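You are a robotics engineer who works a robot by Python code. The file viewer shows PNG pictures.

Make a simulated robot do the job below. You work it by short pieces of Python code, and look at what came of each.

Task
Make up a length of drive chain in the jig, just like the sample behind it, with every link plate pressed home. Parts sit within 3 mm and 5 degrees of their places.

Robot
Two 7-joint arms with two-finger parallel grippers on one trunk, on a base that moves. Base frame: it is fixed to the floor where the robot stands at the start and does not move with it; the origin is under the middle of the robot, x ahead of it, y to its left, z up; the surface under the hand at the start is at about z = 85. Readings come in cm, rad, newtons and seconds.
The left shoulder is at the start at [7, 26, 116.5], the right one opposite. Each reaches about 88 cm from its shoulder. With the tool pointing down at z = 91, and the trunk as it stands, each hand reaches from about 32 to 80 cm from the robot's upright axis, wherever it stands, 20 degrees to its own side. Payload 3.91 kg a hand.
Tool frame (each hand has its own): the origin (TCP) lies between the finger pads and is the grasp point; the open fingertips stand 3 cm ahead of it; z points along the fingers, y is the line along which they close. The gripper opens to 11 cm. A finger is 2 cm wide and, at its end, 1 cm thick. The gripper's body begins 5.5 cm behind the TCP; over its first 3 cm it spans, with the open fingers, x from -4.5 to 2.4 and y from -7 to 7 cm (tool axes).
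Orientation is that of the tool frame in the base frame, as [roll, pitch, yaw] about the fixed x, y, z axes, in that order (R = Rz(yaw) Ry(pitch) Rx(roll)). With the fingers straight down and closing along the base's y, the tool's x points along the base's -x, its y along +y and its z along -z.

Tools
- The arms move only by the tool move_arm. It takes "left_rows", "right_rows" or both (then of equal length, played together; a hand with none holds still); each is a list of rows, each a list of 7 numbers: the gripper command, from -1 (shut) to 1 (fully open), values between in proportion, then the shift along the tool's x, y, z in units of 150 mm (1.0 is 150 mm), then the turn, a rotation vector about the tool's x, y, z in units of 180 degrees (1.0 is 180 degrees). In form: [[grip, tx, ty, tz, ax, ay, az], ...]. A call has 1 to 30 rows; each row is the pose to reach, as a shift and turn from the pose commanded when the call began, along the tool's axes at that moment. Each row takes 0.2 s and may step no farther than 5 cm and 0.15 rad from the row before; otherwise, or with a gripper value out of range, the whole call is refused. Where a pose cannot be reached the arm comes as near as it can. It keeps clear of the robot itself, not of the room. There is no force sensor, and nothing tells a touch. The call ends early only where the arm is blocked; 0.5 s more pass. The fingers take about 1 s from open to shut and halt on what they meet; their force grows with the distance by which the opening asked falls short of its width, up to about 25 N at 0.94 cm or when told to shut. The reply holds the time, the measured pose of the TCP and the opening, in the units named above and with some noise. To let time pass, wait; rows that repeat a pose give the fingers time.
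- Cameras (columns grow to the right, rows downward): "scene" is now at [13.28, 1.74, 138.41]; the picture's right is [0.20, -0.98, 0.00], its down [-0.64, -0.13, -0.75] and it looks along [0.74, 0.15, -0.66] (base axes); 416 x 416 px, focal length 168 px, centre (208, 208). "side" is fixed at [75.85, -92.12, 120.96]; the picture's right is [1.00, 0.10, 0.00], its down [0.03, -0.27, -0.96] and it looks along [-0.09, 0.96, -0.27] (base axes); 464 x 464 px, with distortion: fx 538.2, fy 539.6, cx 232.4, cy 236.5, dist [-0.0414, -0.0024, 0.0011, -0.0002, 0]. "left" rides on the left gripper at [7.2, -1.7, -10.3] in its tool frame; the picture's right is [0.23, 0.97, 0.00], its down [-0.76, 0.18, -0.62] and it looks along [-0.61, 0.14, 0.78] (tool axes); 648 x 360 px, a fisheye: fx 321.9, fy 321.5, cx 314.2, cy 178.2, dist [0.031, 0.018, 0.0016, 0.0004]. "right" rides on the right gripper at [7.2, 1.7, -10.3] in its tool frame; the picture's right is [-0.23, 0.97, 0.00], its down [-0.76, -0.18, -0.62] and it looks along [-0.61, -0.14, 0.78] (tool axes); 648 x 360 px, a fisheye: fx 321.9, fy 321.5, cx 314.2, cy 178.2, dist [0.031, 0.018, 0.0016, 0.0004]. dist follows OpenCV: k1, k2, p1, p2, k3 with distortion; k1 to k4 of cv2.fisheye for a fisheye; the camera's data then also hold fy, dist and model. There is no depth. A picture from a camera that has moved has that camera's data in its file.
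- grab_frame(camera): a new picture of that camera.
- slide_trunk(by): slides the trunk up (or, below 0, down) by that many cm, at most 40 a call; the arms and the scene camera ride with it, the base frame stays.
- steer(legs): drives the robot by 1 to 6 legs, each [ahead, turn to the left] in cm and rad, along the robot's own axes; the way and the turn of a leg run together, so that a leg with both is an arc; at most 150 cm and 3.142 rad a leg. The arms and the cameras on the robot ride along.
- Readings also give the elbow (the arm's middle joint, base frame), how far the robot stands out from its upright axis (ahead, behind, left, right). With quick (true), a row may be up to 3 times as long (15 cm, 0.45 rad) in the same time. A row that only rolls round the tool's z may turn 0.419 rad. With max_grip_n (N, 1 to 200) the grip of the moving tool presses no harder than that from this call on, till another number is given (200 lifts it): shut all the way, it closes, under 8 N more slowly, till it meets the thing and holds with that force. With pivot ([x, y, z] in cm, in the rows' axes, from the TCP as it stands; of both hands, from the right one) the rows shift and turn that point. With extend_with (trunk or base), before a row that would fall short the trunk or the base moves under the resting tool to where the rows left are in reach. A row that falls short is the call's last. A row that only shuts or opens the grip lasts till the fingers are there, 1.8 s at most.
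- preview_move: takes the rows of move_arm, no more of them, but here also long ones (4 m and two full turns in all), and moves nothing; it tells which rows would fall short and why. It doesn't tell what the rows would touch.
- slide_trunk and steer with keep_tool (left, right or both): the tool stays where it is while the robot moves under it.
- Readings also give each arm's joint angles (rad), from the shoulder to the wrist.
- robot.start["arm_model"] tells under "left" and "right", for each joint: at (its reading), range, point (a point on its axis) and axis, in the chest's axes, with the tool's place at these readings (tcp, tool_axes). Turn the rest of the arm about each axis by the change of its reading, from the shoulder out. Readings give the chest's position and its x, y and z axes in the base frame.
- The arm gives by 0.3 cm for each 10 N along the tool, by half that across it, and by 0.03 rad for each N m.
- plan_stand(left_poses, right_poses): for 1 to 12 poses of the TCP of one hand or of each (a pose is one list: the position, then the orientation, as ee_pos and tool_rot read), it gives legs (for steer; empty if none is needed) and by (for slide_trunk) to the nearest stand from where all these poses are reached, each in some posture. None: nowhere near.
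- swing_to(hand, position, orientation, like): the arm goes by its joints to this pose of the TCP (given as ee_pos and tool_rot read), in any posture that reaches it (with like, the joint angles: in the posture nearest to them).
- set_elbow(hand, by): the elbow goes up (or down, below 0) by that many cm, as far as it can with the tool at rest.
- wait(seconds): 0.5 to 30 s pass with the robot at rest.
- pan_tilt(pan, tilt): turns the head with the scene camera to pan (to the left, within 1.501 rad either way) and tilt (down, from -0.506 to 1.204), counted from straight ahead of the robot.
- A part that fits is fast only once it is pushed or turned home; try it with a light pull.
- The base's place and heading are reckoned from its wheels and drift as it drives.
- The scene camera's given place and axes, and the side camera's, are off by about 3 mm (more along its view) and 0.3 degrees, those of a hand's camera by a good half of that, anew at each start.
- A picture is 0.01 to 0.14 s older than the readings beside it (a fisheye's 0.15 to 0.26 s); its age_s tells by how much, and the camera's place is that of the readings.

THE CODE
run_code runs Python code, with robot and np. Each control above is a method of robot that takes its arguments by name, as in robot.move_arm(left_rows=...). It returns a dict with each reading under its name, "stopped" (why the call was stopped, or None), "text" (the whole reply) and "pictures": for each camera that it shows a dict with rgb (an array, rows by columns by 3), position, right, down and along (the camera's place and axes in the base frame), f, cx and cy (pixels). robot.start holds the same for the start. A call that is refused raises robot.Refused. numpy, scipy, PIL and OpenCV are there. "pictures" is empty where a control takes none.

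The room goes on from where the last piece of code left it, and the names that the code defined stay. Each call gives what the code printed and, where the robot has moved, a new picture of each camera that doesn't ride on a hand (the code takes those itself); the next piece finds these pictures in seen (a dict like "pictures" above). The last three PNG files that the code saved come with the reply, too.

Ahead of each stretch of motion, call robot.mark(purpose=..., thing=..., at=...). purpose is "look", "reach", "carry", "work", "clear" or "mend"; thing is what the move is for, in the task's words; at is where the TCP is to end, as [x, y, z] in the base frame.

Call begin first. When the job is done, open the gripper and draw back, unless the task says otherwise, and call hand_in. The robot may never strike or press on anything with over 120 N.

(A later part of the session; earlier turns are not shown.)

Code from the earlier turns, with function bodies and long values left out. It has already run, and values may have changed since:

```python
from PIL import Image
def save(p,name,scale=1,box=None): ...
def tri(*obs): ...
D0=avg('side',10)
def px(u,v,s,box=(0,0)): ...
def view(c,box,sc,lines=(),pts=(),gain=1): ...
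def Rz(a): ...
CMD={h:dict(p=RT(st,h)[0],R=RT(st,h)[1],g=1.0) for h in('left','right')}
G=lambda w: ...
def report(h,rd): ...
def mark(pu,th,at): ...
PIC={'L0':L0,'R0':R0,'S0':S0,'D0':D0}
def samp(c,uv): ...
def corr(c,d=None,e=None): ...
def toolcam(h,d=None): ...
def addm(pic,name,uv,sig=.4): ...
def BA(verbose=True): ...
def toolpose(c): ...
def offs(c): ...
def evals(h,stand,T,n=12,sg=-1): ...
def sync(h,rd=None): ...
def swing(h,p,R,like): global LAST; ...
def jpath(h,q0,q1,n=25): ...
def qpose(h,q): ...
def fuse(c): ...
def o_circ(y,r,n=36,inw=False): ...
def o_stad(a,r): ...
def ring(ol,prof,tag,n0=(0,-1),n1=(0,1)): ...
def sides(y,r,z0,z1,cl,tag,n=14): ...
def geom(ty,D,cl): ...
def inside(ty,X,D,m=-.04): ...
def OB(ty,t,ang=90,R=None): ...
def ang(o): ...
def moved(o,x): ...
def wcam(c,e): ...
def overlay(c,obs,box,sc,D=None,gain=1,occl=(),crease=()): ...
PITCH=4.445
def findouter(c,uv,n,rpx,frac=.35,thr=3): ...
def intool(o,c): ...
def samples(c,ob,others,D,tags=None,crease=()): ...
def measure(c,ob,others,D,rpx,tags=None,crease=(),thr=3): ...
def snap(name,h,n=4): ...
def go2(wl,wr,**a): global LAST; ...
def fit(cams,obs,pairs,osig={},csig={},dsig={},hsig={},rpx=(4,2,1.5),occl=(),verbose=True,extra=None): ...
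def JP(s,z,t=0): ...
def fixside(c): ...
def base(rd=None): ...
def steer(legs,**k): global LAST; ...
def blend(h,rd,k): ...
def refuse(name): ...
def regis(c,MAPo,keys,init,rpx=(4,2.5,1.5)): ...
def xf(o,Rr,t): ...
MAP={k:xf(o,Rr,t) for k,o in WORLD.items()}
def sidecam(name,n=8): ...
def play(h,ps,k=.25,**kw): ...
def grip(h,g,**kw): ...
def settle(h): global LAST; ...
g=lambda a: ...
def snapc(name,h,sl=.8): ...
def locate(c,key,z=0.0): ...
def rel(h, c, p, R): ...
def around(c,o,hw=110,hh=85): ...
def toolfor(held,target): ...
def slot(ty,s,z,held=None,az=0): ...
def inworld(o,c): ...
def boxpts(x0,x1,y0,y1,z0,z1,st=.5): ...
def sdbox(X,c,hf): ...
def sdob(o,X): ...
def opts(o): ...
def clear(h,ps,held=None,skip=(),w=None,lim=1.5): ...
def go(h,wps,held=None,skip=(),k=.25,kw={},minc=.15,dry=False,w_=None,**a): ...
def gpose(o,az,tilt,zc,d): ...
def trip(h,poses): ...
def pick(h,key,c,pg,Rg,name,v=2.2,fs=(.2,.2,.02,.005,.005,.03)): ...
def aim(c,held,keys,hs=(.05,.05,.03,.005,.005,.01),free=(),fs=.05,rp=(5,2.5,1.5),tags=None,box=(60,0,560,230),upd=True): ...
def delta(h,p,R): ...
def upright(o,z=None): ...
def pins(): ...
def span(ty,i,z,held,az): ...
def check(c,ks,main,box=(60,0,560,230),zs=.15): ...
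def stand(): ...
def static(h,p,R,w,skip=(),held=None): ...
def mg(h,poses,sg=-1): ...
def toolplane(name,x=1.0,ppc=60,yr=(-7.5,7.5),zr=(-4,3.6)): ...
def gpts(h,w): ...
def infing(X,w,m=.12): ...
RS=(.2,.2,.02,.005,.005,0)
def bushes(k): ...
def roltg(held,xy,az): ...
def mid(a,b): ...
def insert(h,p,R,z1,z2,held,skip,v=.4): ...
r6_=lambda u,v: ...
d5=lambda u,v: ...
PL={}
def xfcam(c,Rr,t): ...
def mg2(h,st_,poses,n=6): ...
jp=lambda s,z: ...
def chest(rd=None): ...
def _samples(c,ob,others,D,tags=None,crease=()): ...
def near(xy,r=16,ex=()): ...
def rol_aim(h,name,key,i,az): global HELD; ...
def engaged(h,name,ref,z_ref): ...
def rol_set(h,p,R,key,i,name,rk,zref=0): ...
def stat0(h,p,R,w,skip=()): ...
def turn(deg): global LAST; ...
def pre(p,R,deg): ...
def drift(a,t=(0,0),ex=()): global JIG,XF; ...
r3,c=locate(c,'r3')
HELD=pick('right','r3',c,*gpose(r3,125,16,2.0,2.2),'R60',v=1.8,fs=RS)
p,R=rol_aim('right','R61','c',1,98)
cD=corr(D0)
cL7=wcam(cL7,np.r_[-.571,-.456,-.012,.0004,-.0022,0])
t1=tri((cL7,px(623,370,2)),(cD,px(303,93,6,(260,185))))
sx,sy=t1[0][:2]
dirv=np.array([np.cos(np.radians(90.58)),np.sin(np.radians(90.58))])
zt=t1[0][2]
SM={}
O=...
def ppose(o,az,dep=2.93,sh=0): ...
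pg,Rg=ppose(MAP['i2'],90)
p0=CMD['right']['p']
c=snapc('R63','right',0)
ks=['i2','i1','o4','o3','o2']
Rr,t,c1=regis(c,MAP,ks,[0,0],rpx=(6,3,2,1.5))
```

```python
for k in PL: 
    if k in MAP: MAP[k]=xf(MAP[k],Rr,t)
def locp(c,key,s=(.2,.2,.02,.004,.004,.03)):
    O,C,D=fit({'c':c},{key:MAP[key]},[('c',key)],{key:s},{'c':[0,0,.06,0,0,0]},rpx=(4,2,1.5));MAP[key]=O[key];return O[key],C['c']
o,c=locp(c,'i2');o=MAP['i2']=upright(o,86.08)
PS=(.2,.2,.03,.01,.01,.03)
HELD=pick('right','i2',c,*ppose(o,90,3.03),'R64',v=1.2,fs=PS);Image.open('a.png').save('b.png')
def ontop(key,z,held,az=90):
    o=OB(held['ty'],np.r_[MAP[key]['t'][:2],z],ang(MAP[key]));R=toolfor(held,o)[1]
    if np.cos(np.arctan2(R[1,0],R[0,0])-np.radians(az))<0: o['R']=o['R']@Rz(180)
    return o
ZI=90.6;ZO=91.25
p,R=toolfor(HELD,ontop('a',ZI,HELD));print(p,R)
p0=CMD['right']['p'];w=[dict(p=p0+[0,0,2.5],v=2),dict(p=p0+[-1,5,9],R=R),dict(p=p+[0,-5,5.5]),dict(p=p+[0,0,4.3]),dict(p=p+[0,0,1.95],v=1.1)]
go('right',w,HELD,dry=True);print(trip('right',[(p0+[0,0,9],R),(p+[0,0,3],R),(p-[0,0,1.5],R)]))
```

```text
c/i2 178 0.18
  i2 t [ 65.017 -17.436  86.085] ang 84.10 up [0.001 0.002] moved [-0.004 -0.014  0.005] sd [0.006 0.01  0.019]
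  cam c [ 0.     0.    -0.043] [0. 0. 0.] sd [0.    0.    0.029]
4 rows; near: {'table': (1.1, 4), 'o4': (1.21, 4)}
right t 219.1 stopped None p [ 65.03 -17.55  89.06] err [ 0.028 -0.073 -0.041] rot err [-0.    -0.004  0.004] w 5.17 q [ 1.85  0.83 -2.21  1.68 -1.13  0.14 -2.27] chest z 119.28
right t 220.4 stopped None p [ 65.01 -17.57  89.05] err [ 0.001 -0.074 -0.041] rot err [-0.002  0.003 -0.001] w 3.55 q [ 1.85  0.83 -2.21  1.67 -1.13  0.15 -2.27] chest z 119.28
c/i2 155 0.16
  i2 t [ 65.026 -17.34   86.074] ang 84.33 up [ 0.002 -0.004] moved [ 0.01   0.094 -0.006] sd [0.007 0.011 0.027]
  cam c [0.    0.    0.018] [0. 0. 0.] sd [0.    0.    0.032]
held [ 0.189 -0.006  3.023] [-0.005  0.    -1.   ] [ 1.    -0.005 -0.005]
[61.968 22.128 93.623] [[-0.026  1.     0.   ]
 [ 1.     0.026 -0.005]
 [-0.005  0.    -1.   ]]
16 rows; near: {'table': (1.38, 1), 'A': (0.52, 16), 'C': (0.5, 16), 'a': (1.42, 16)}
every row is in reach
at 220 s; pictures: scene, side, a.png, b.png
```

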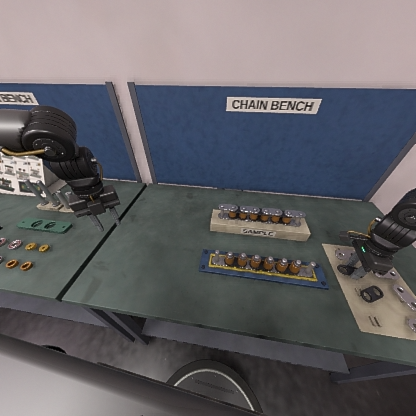

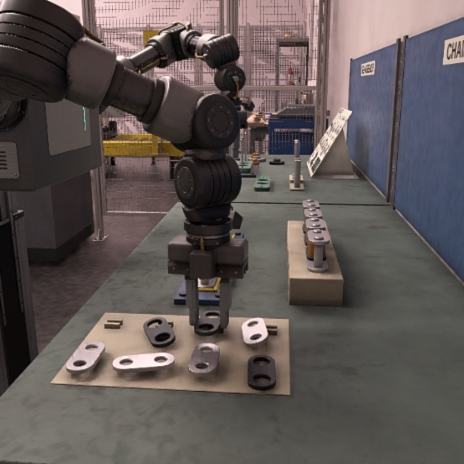

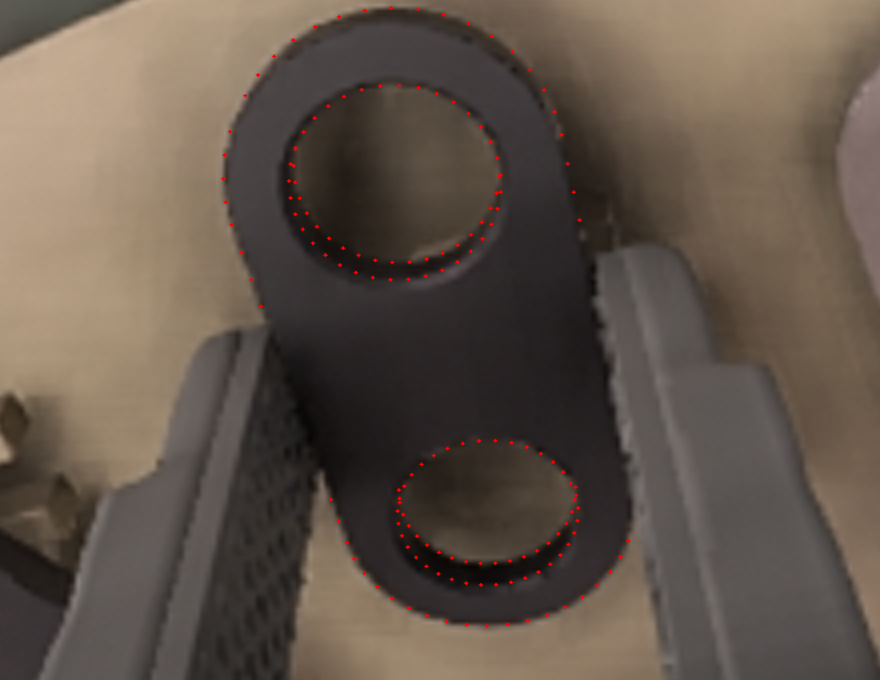

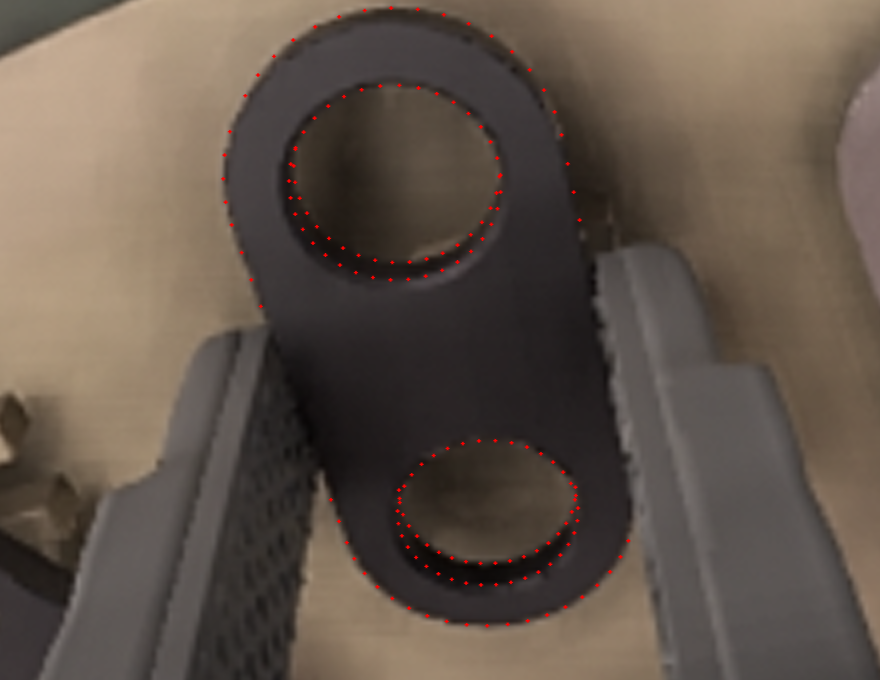

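```python
mark('carry','inner link plate',p)
go('right',w,HELD)
settle('right')
c=snapc('i2h','right',0)
ks=near(MAP['a']['t'],13);print(ks)
c1,HELD2=aim(c,HELD,ks,free=('a',),box=(120,0,520,240))
```

```text
16 rows; near: {'table': (1.38, 1), 'A': (0.52, 16), 'C': (0.5, 16), 'a': (1.42, 16)}
right t 224.0 stopped None p [62.15 22.28 95.64] err [0.182 0.152 0.067] rot err [ 0.002  0.004 -0.005] w 3.55 q [ 1.87  0.01 -1.91  1.73 -1.2   0.25 -1.5 ] chest z 119.29
['jig', 'A', 'C', 'b', 'r6', 'r5', 'a', 'r1', 'r4']
c/jig 17 0.20 | c/A 34 0.41 | c/C 27 0.75 | c/b 31 0.68 | c/r6 20 0.78 | c/r5 6 0.30 | c/a 29 0.21 | c/r1 26 0.18 | c/r4 3 0.37
  a t [61.945 22.311 86.81 ] ang 91.78 up [0. 0.] moved [-0.012  0.008  0.   ] sd [0.018 0.014 0.   ]
  cam c [-0.008 -0.095 -0.082] [-2.  -1.7 -2.6] sd [0.013 0.019 0.029]
c/h 153 0.25
  h t [62.068 22.308 92.516] ang 91.29 up [ 0. -0.] moved [-0.006  0.003  0.   ] sd [0.006 0.01  0.019]
held now [ 0.192 -0.012  3.022] was [ 0.189 -0.006  3.023] tool-cmd [ 0.047 -0.056 -0.056]
at 225 s; pictures: scene, side, a.png
```

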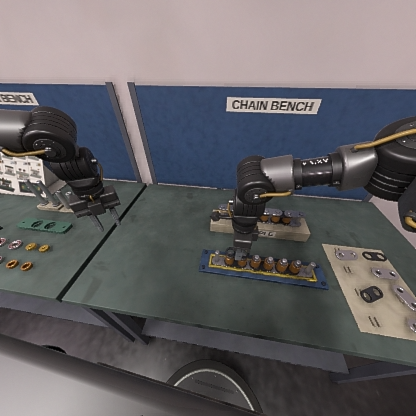

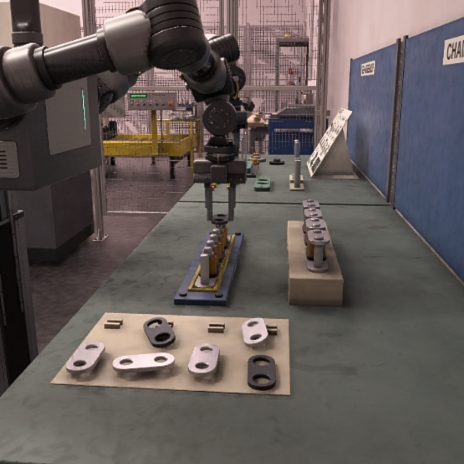

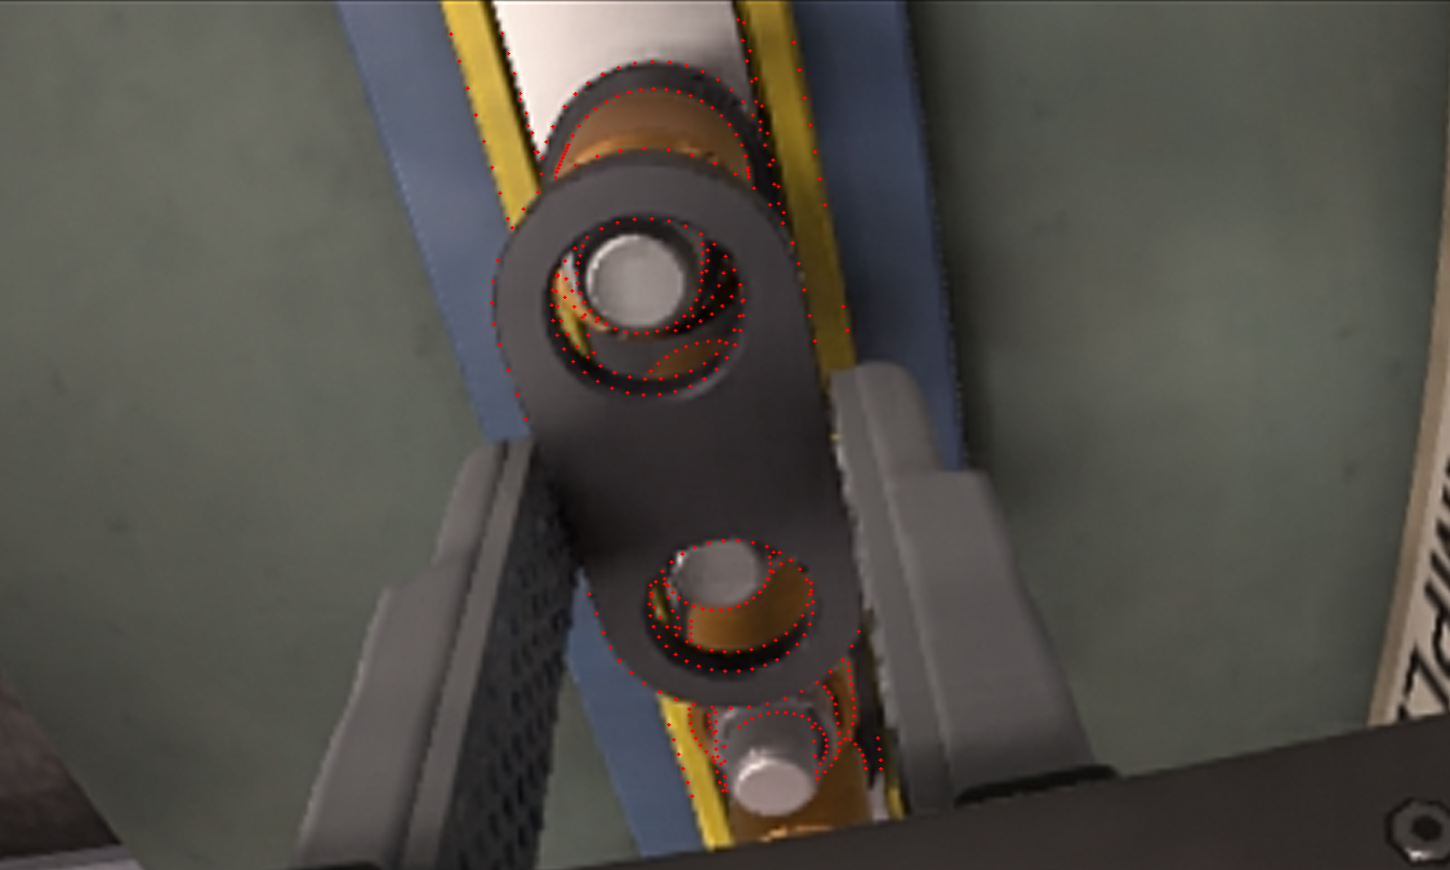

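```python
HELD=mid(HELD,HELD2)
tg=ontop('a',ZI,HELD);ps_,Rs_=toolfor(HELD,tg)
p,R=rel('right',c1,ps_,Rs_);delta('right',p,R)
insert('right',p,R,1.75,.75,HELD,('A','C','a','r1','r4'),v=.6)
settle('right')
c=snapc('i2h2','right',0)
c1,HELD2=aim(c,HELD,ks,free=('a',),box=(170,0,470,240))
s=sidecam('s_i2');save(view(s,(170,170,260,290),10),'b.png')
```

```text
delta [-0.126  0.004 -1.916] [ 0.    -0.001  0.008]
4 rows; near: {}
right t 225.5 stopped None p [61.86 22.06 94.41] err [-0.053 -0.132 -0.02 ] rot err [-0.     0.004 -0.005] w 3.55 q [ 1.85  0.01 -1.92  1.73 -1.18  0.22 -1.51] chest z 119.29
c/jig 18 0.19 | c/A 37 0.39 | c/C 24 0.37 | c/b 17 1.06 | c/r6 42 0.67 | c/r5 0 -1.00 | c/a 29 0.19 | c/r1 18 0.13 | c/r4 0 -1.00
  a t [61.94  22.303 86.81 ] ang 91.75 up [0. 0.] moved [-0.005 -0.008  0.   ] sd [0.015 0.014 0.   ]
  cam c [ 0.024 -0.084 -0.061] [ 1.5 -0.2 -0.8] sd [0.011 0.017 0.024]
c/h 142 0.27
  h t [61.883 22.229 91.341] ang 91.83 up [ 0.003 -0.002] moved [-0.001  0.001  0.003] sd [0.006 0.01  0.019]
held now [ 0.191 -0.01   3.019] was [ 0.191 -0.009  3.022] tool-cmd [ 0.006 -0.12  -0.067]
at 226 s; pictures: scene, side, a.png, b.png
```

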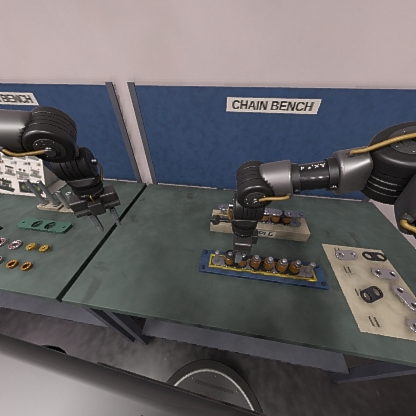

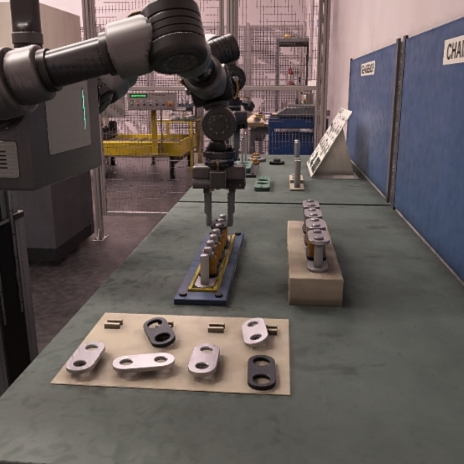

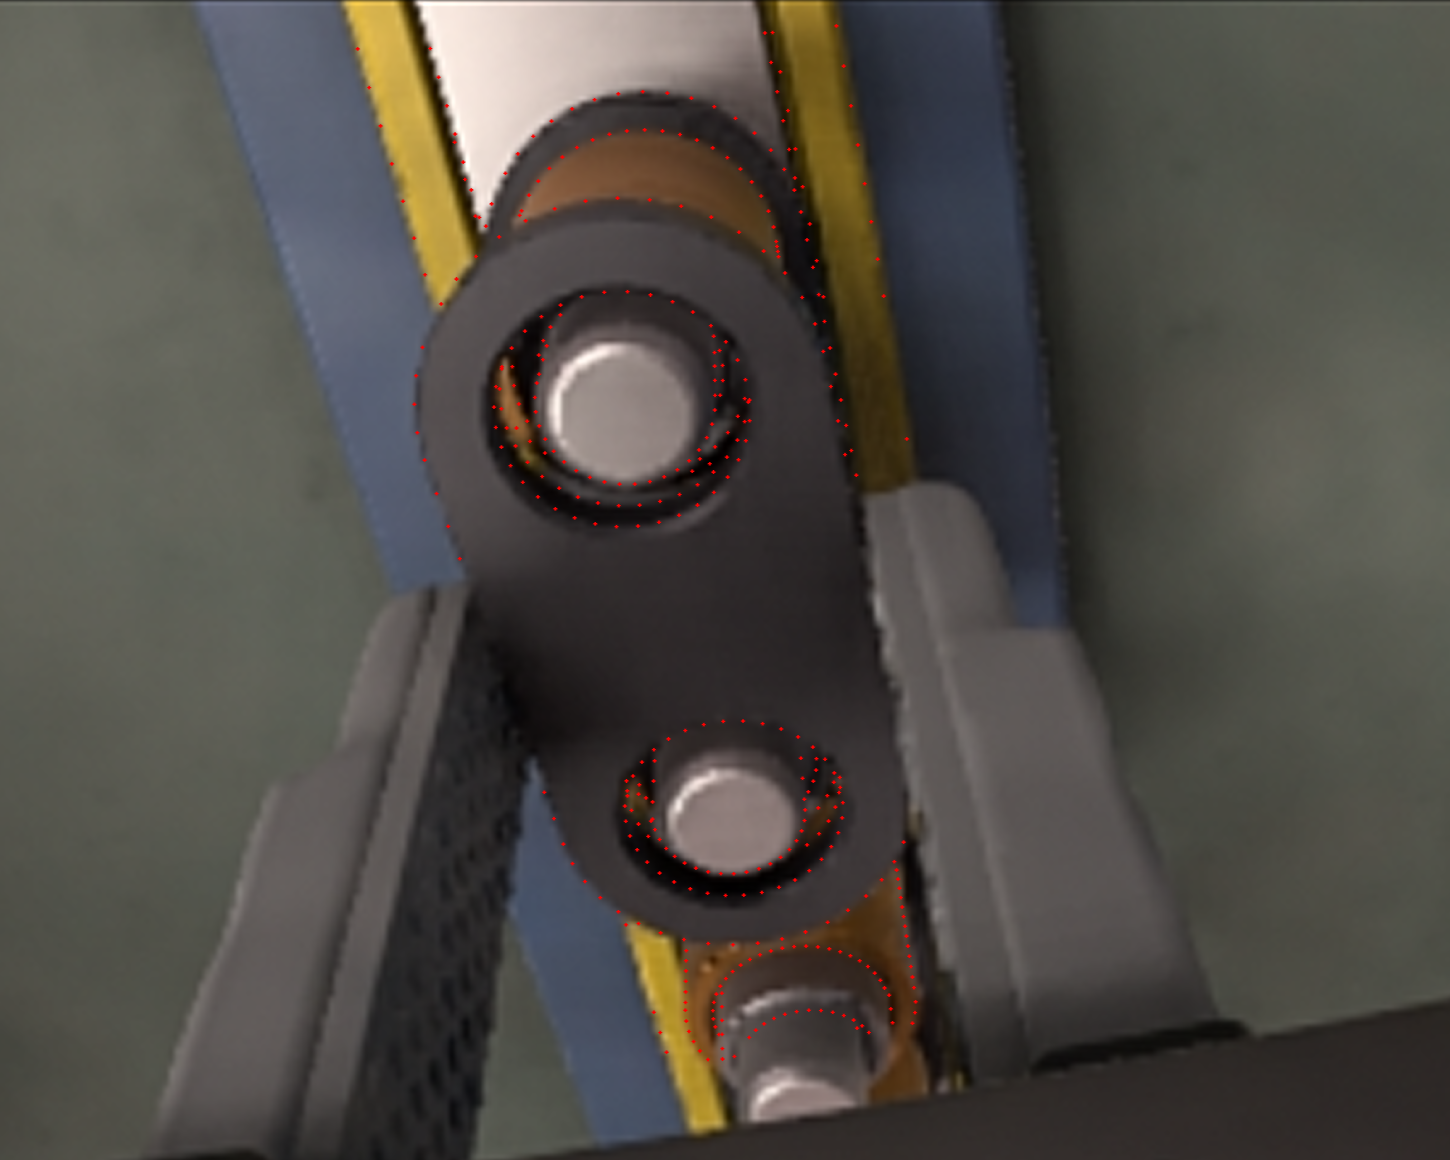

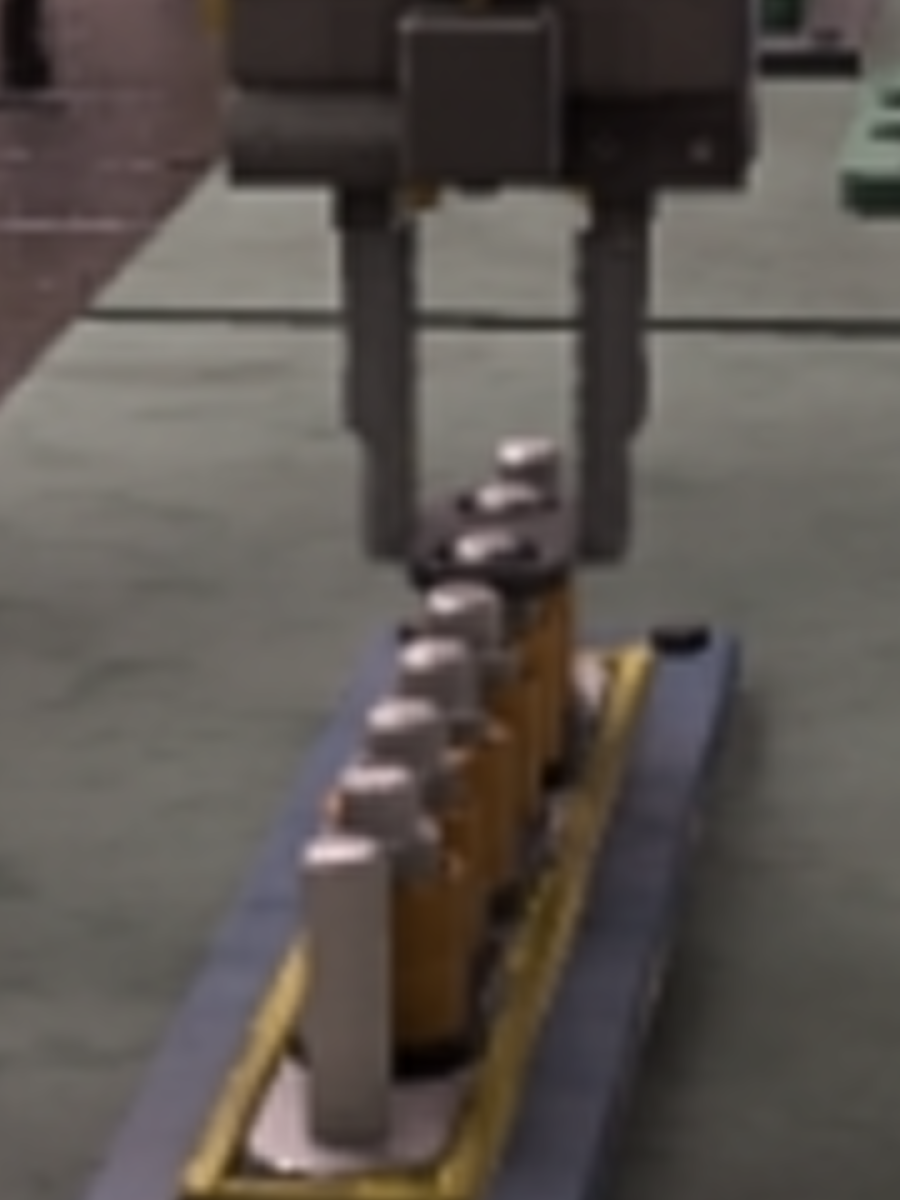

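```python
HELD=mid(HELD,HELD2)
tg=ontop('a',ZI,HELD);ps_,Rs_=toolfor(HELD,tg)
p,R=rel('right',c1,ps_,Rs_);delta('right',p,R)
mark('work','inner link plate',p)
insert('right',p,R,.6,-.3,HELD,('A','C','a','r1','r4'),v=.3)
settle('right')
c=snapc('i2h3','right',0)
c1,HELD2=aim(c,HELD,ks,hs=(.1,.1,.2,.03,.03,.02),free=('a',),box=(170,0,470,240))
s=sidecam('s_i2b');save(view(s,(170,170,260,290),10),'b.png')
```

```text
delta [ 0.046  0.082 -0.739] [-0.003 -0.003 -0.001]
5 rows; near: {'r6': (1.38, 5)}
right t 227.2 stopped None p [61.91 22.24 93.67] err [-0.038 -0.008  0.281] rot err [-0.005 -0.005 -0.003] w 3.55 q [ 1.84  0.   -1.93  1.73 -1.18  0.2  -1.5 ] chest z 119.4
c/jig 20 0.45 | c/A 40 0.44 | c/C 24 0.34 | c/b 4 0.87 | c/r6 45 0.61 | c/r5 0 -1.00 | c/a 73 0.63 | c/r1 12 0.15 | c/r4 0 -1.00
  a t [61.934 22.343 86.81 ] ang 91.75 up [0. 0.] moved [-0.006  0.04   0.   ] sd [0.009 0.013 0.   ]
  cam c [ 0.02  -0.069  0.017] [ 2.5 -0.3 -1.6] sd [0.009 0.016 0.018]
c/h 104 0.43
  h t [61.917 22.302 90.578] ang 91.47 up [-0.026 -0.014] moved [-0.013 -0.027  0.036] sd [0.01  0.018 0.042]
held now [ 0.171 -0.01   2.985] was [ 0.191 -0.009  3.021] tool-cmd [-0.008 -0.095  0.129]
at 228 s; pictures: scene, side, a.png, b.png
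```

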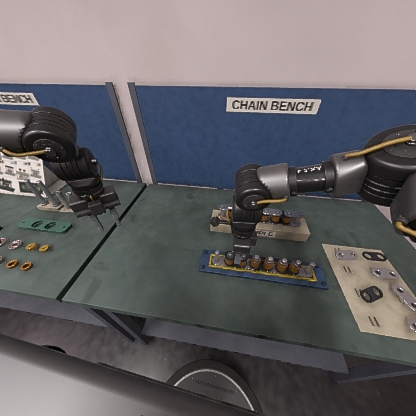

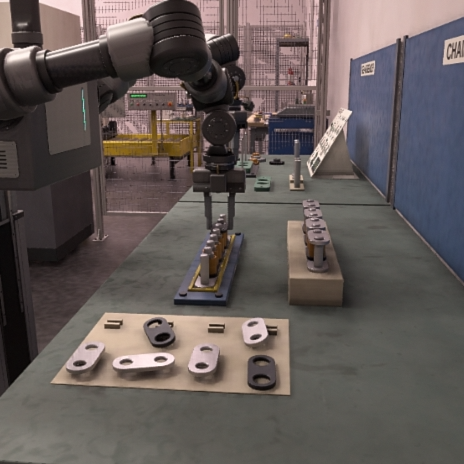

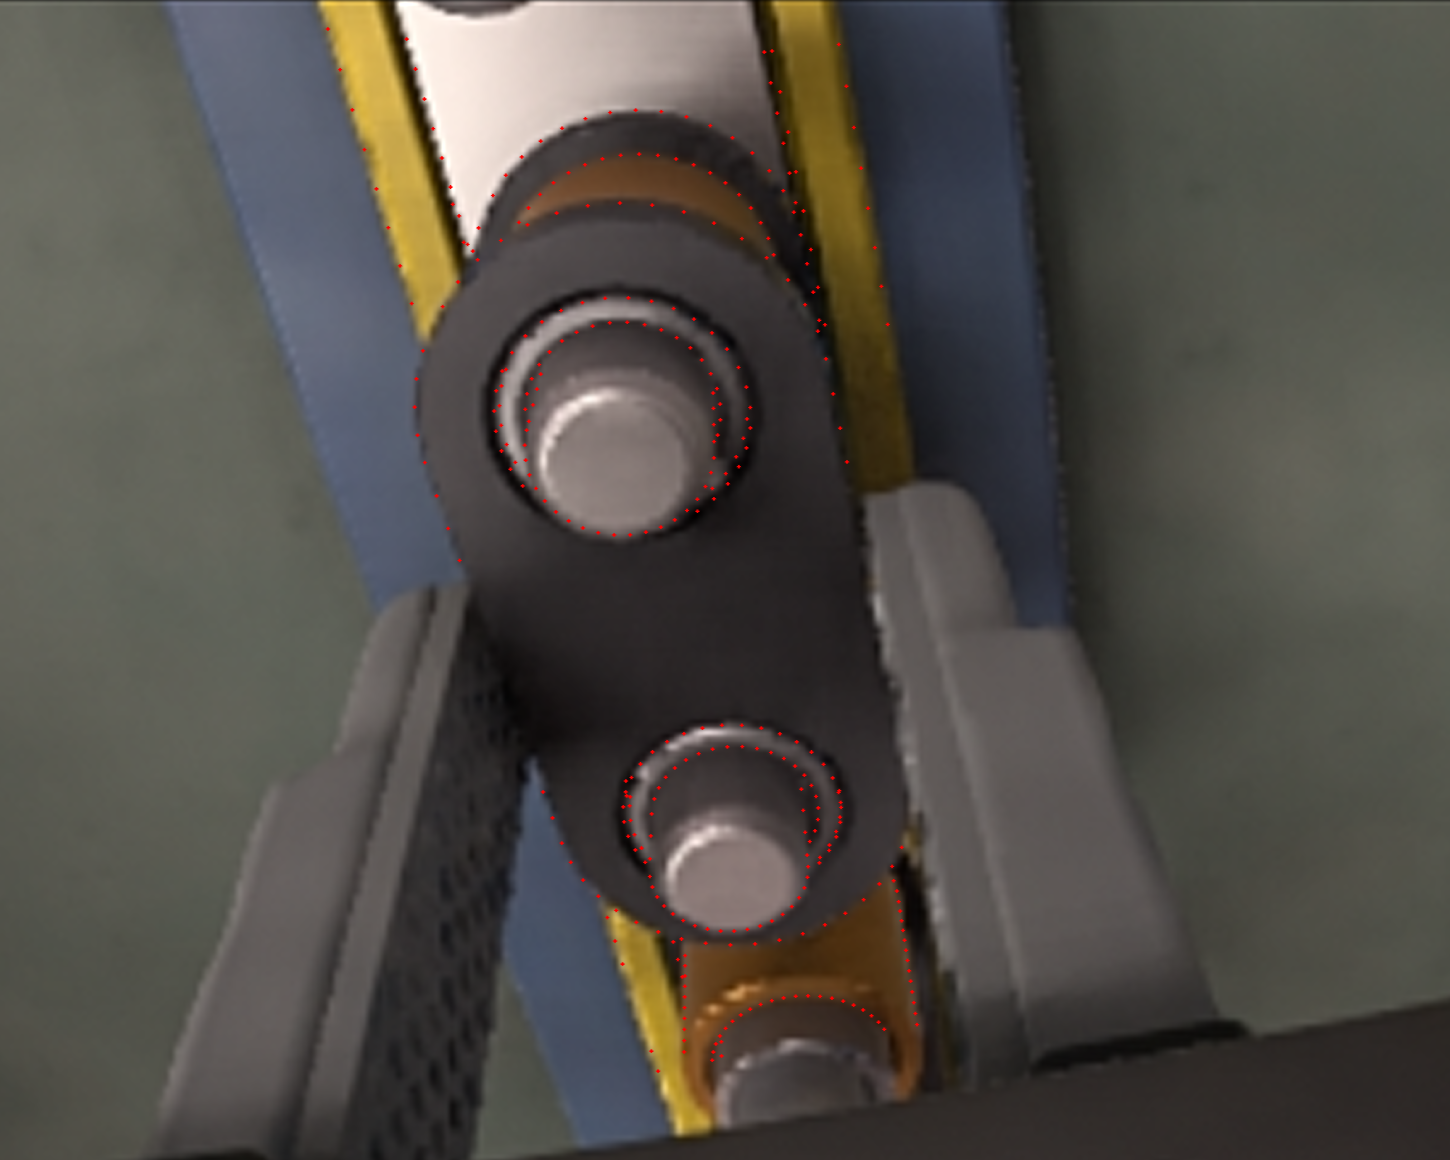

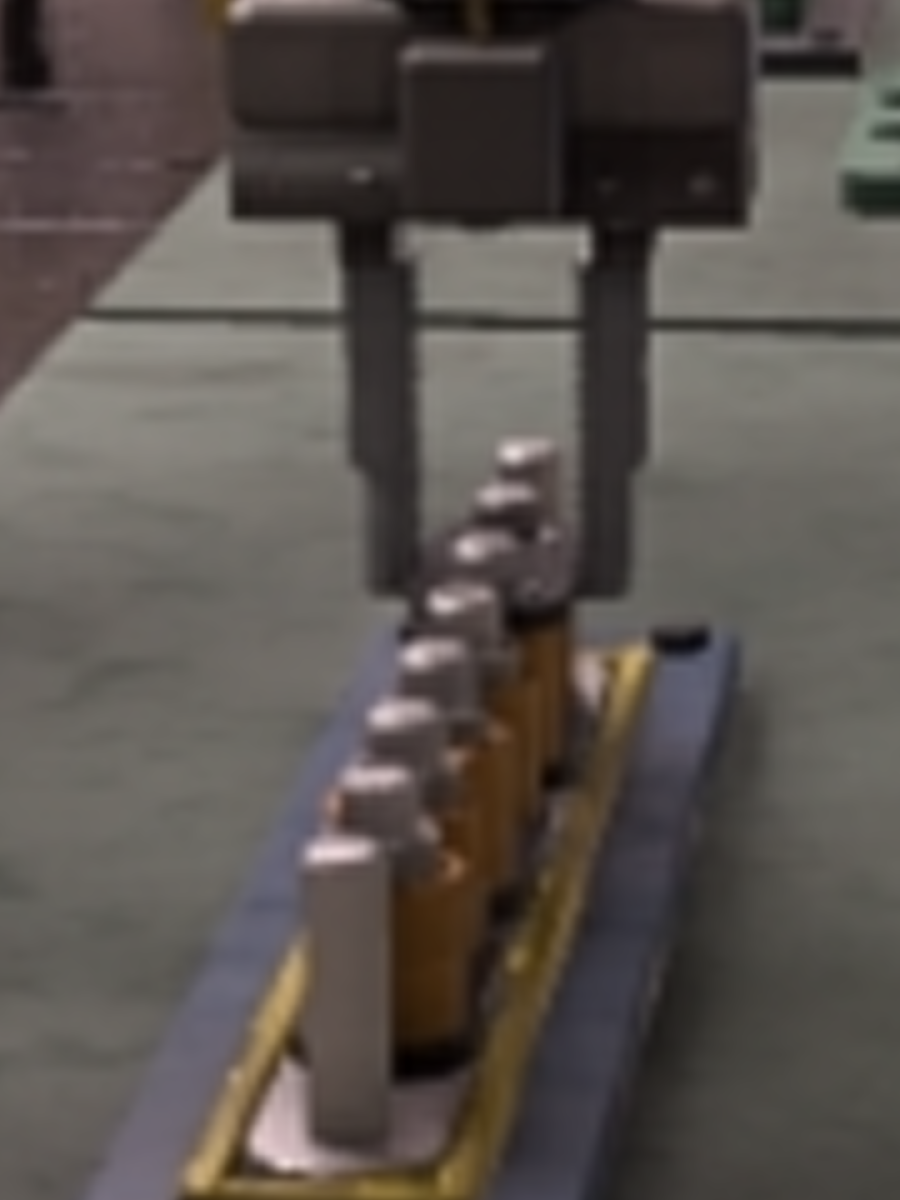

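```python
cprev=c1
go('right',[dict(p=p+[0,0,-.85],v=.25)],HELD,('A','C','a','r1','r4'),k=0)
settle0=lambda h:robot.wait(seconds=.5)
LAST=settle0('right');report('right',LAST)
c=snapc('i2h4','right',0)
c1,HELD2=aim(c,HELD,[k for k in ks if k not in('r5','r4')],hs=(.1,.1,.2,.01,.01,.02),free=(),box=(170,0,470,240))
print(c1['tp'],cprev['tp'],c['tp'])
s=sidecam('s_i2c');save(view(s,(170,170,260,290),10),'b.png')
```

```text
4 rows; near: {'r6': (1.33, 3)}
right t 228.6 stopped None p [61.86 22.15 93.61] err [-0.088 -0.098  0.771] rot err [-0.001 -0.001  0.   ] w 3.55 q [ 1.83  0.   -1.94  1.72 -1.18  0.21 -1.51] chest z 119.41
right t 229.1 stopped None p [61.86 22.16 93.6 ] err [-0.088 -0.088  0.761] rot err [-0.001 -0.003  0.   ] w 3.55 q [ 1.84  0.   -1.94  1.72 -1.18  0.21 -1.51] chest z 119.39
c/jig 18 0.23 | c/A 41 0.50 | c/C 23 0.39 | c/b 5 0.72 | c/r6 47 0.40 | c/a 76 0.61 | c/r1 10 0.11
  cam c [ 0.018 -0.079  0.238] [ 2.8 -2.2 -1.8] sd [0.008 0.014 0.018]
c/h 103 0.42
  h t [61.905 22.243 90.474] ang 91.78 up [-0.009 -0.004] moved [-0.025 -0.068 -0.037] sd [0.008 0.017 0.035]
held now [ 0.126 -0.034  3.058] was [ 0.191 -0.009  3.021] tool-cmd [-0.02  -0.115  0.694]
[61.929 22.133 93.533] [61.931 22.145 93.564] [61.911 22.212 93.294]
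at 229 s; pictures: scene, side, a.png, b.png
```

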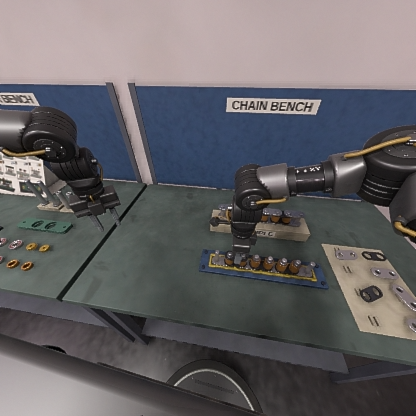

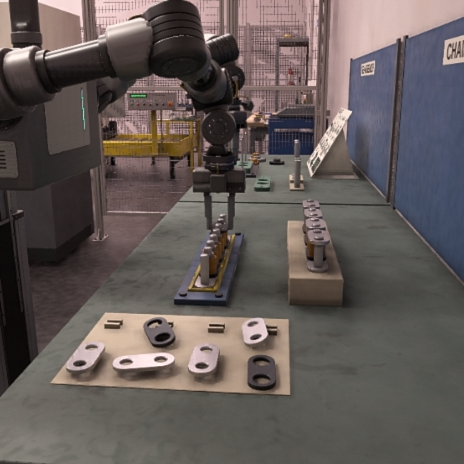

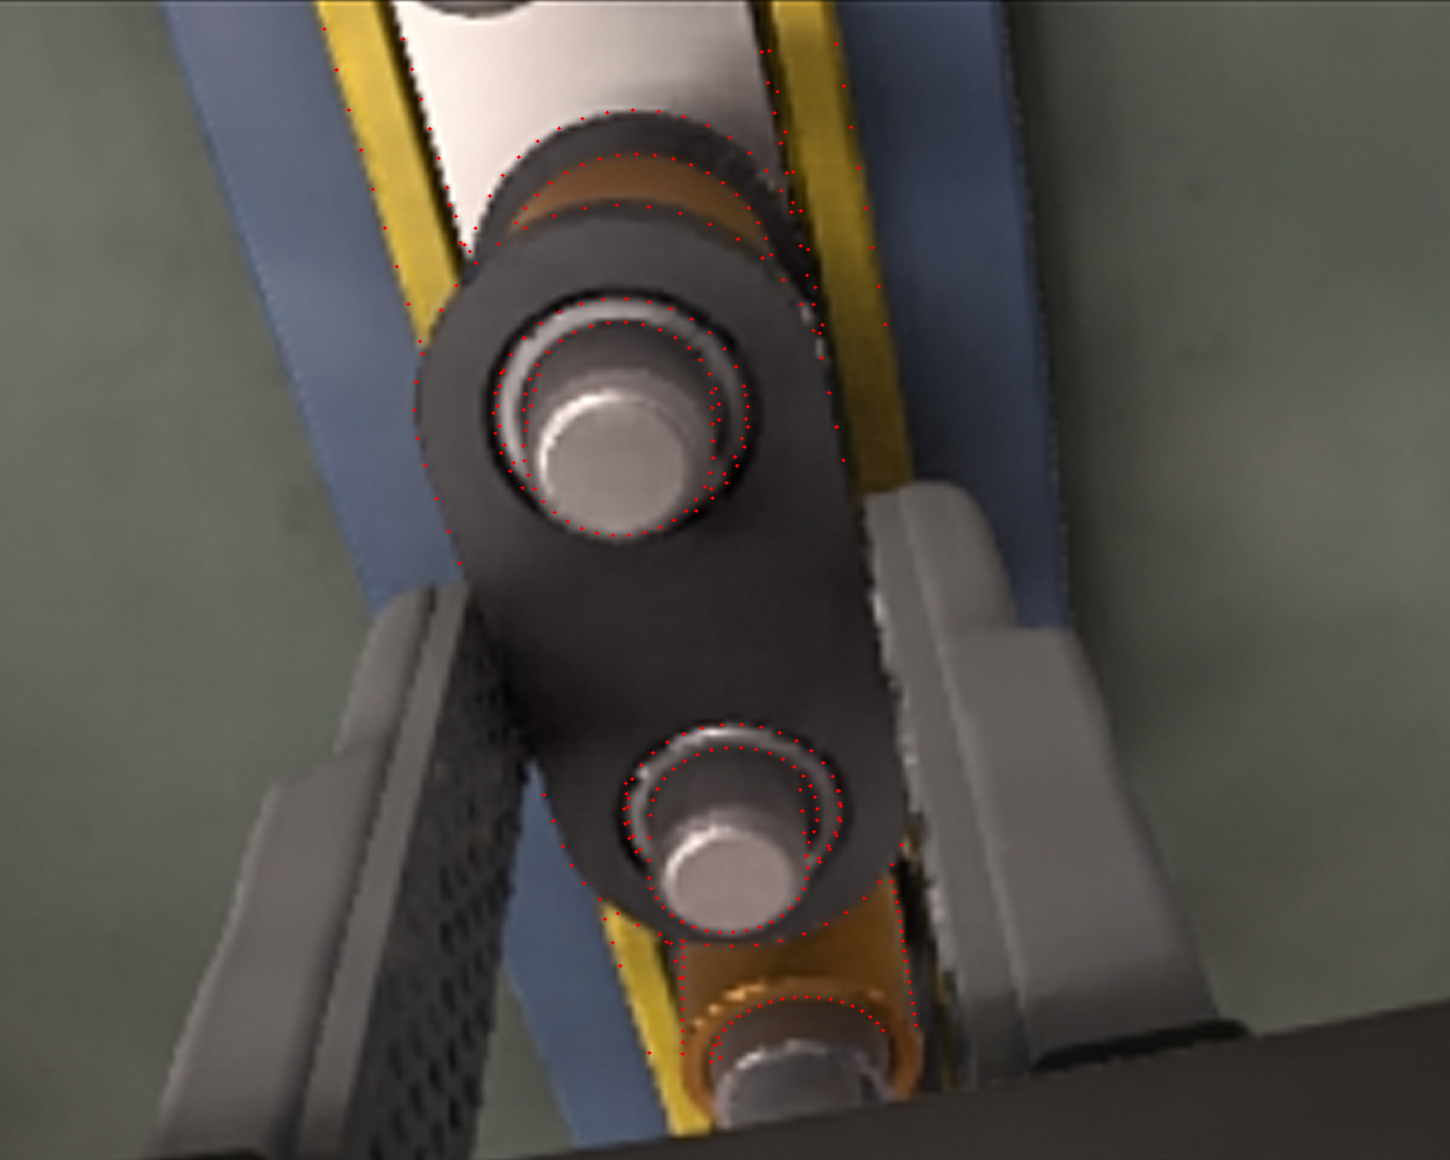

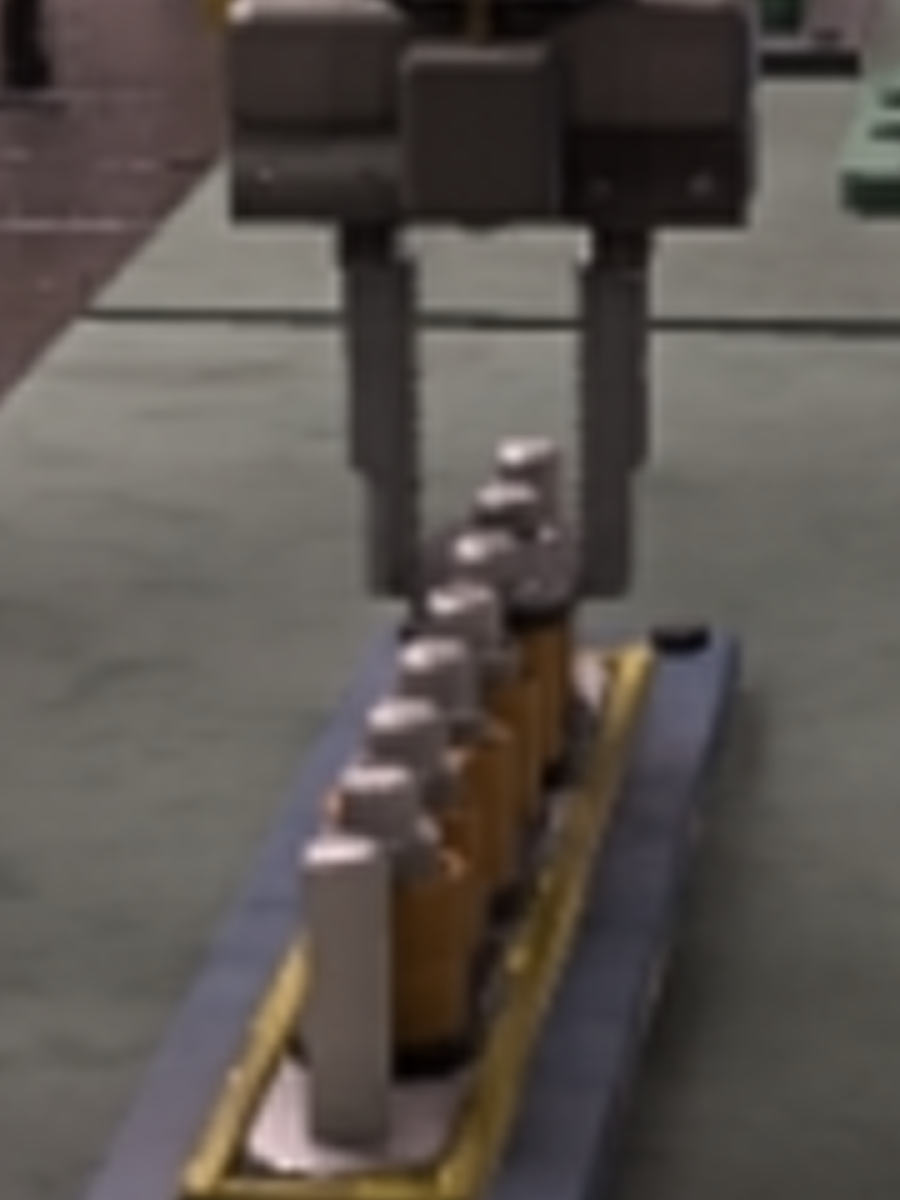

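```python
cpress=c1;spress=s
go('right',[dict(p=p+[0,0,.35],v=.5)],HELD,('A','C','a','r1','r4'),k=0)
LAST=settle0('right');report('right',LAST)
c=snapc('i2h5','right',0)
s=sidecam('s_i2d')
save(np.hstack([view(cpress,(200,0,420,220),4),view(c,(200,0,420,220),4)]),'a.png')
save(np.hstack([view(spress,(190,200,250,290),12,gain=1.4),view(s,(190,200,250,290),12,gain=1.4)]),'b.png')
```

```text
4 rows; near: {'r6': (1.33, 1)}
right t 230.4 stopped None p [61.95 22.24 93.79] err [ 0.002 -0.008 -0.249] rot err [-0.002  0.    -0.001] w 3.55 q [ 1.84  0.   -1.93  1.73 -1.18  0.21 -1.5 ] chest z 119.42
right t 230.9 stopped None p [61.96 22.24 93.82] err [ 0.012 -0.008 -0.219] rot err [-0.002  0.    -0.001] w 3.55 q [ 1.84  0.   -1.93  1.73 -1.18  0.21 -1.5 ] chest z 119.43
at 231 s; pictures: scene, side, a.png, b.png
```

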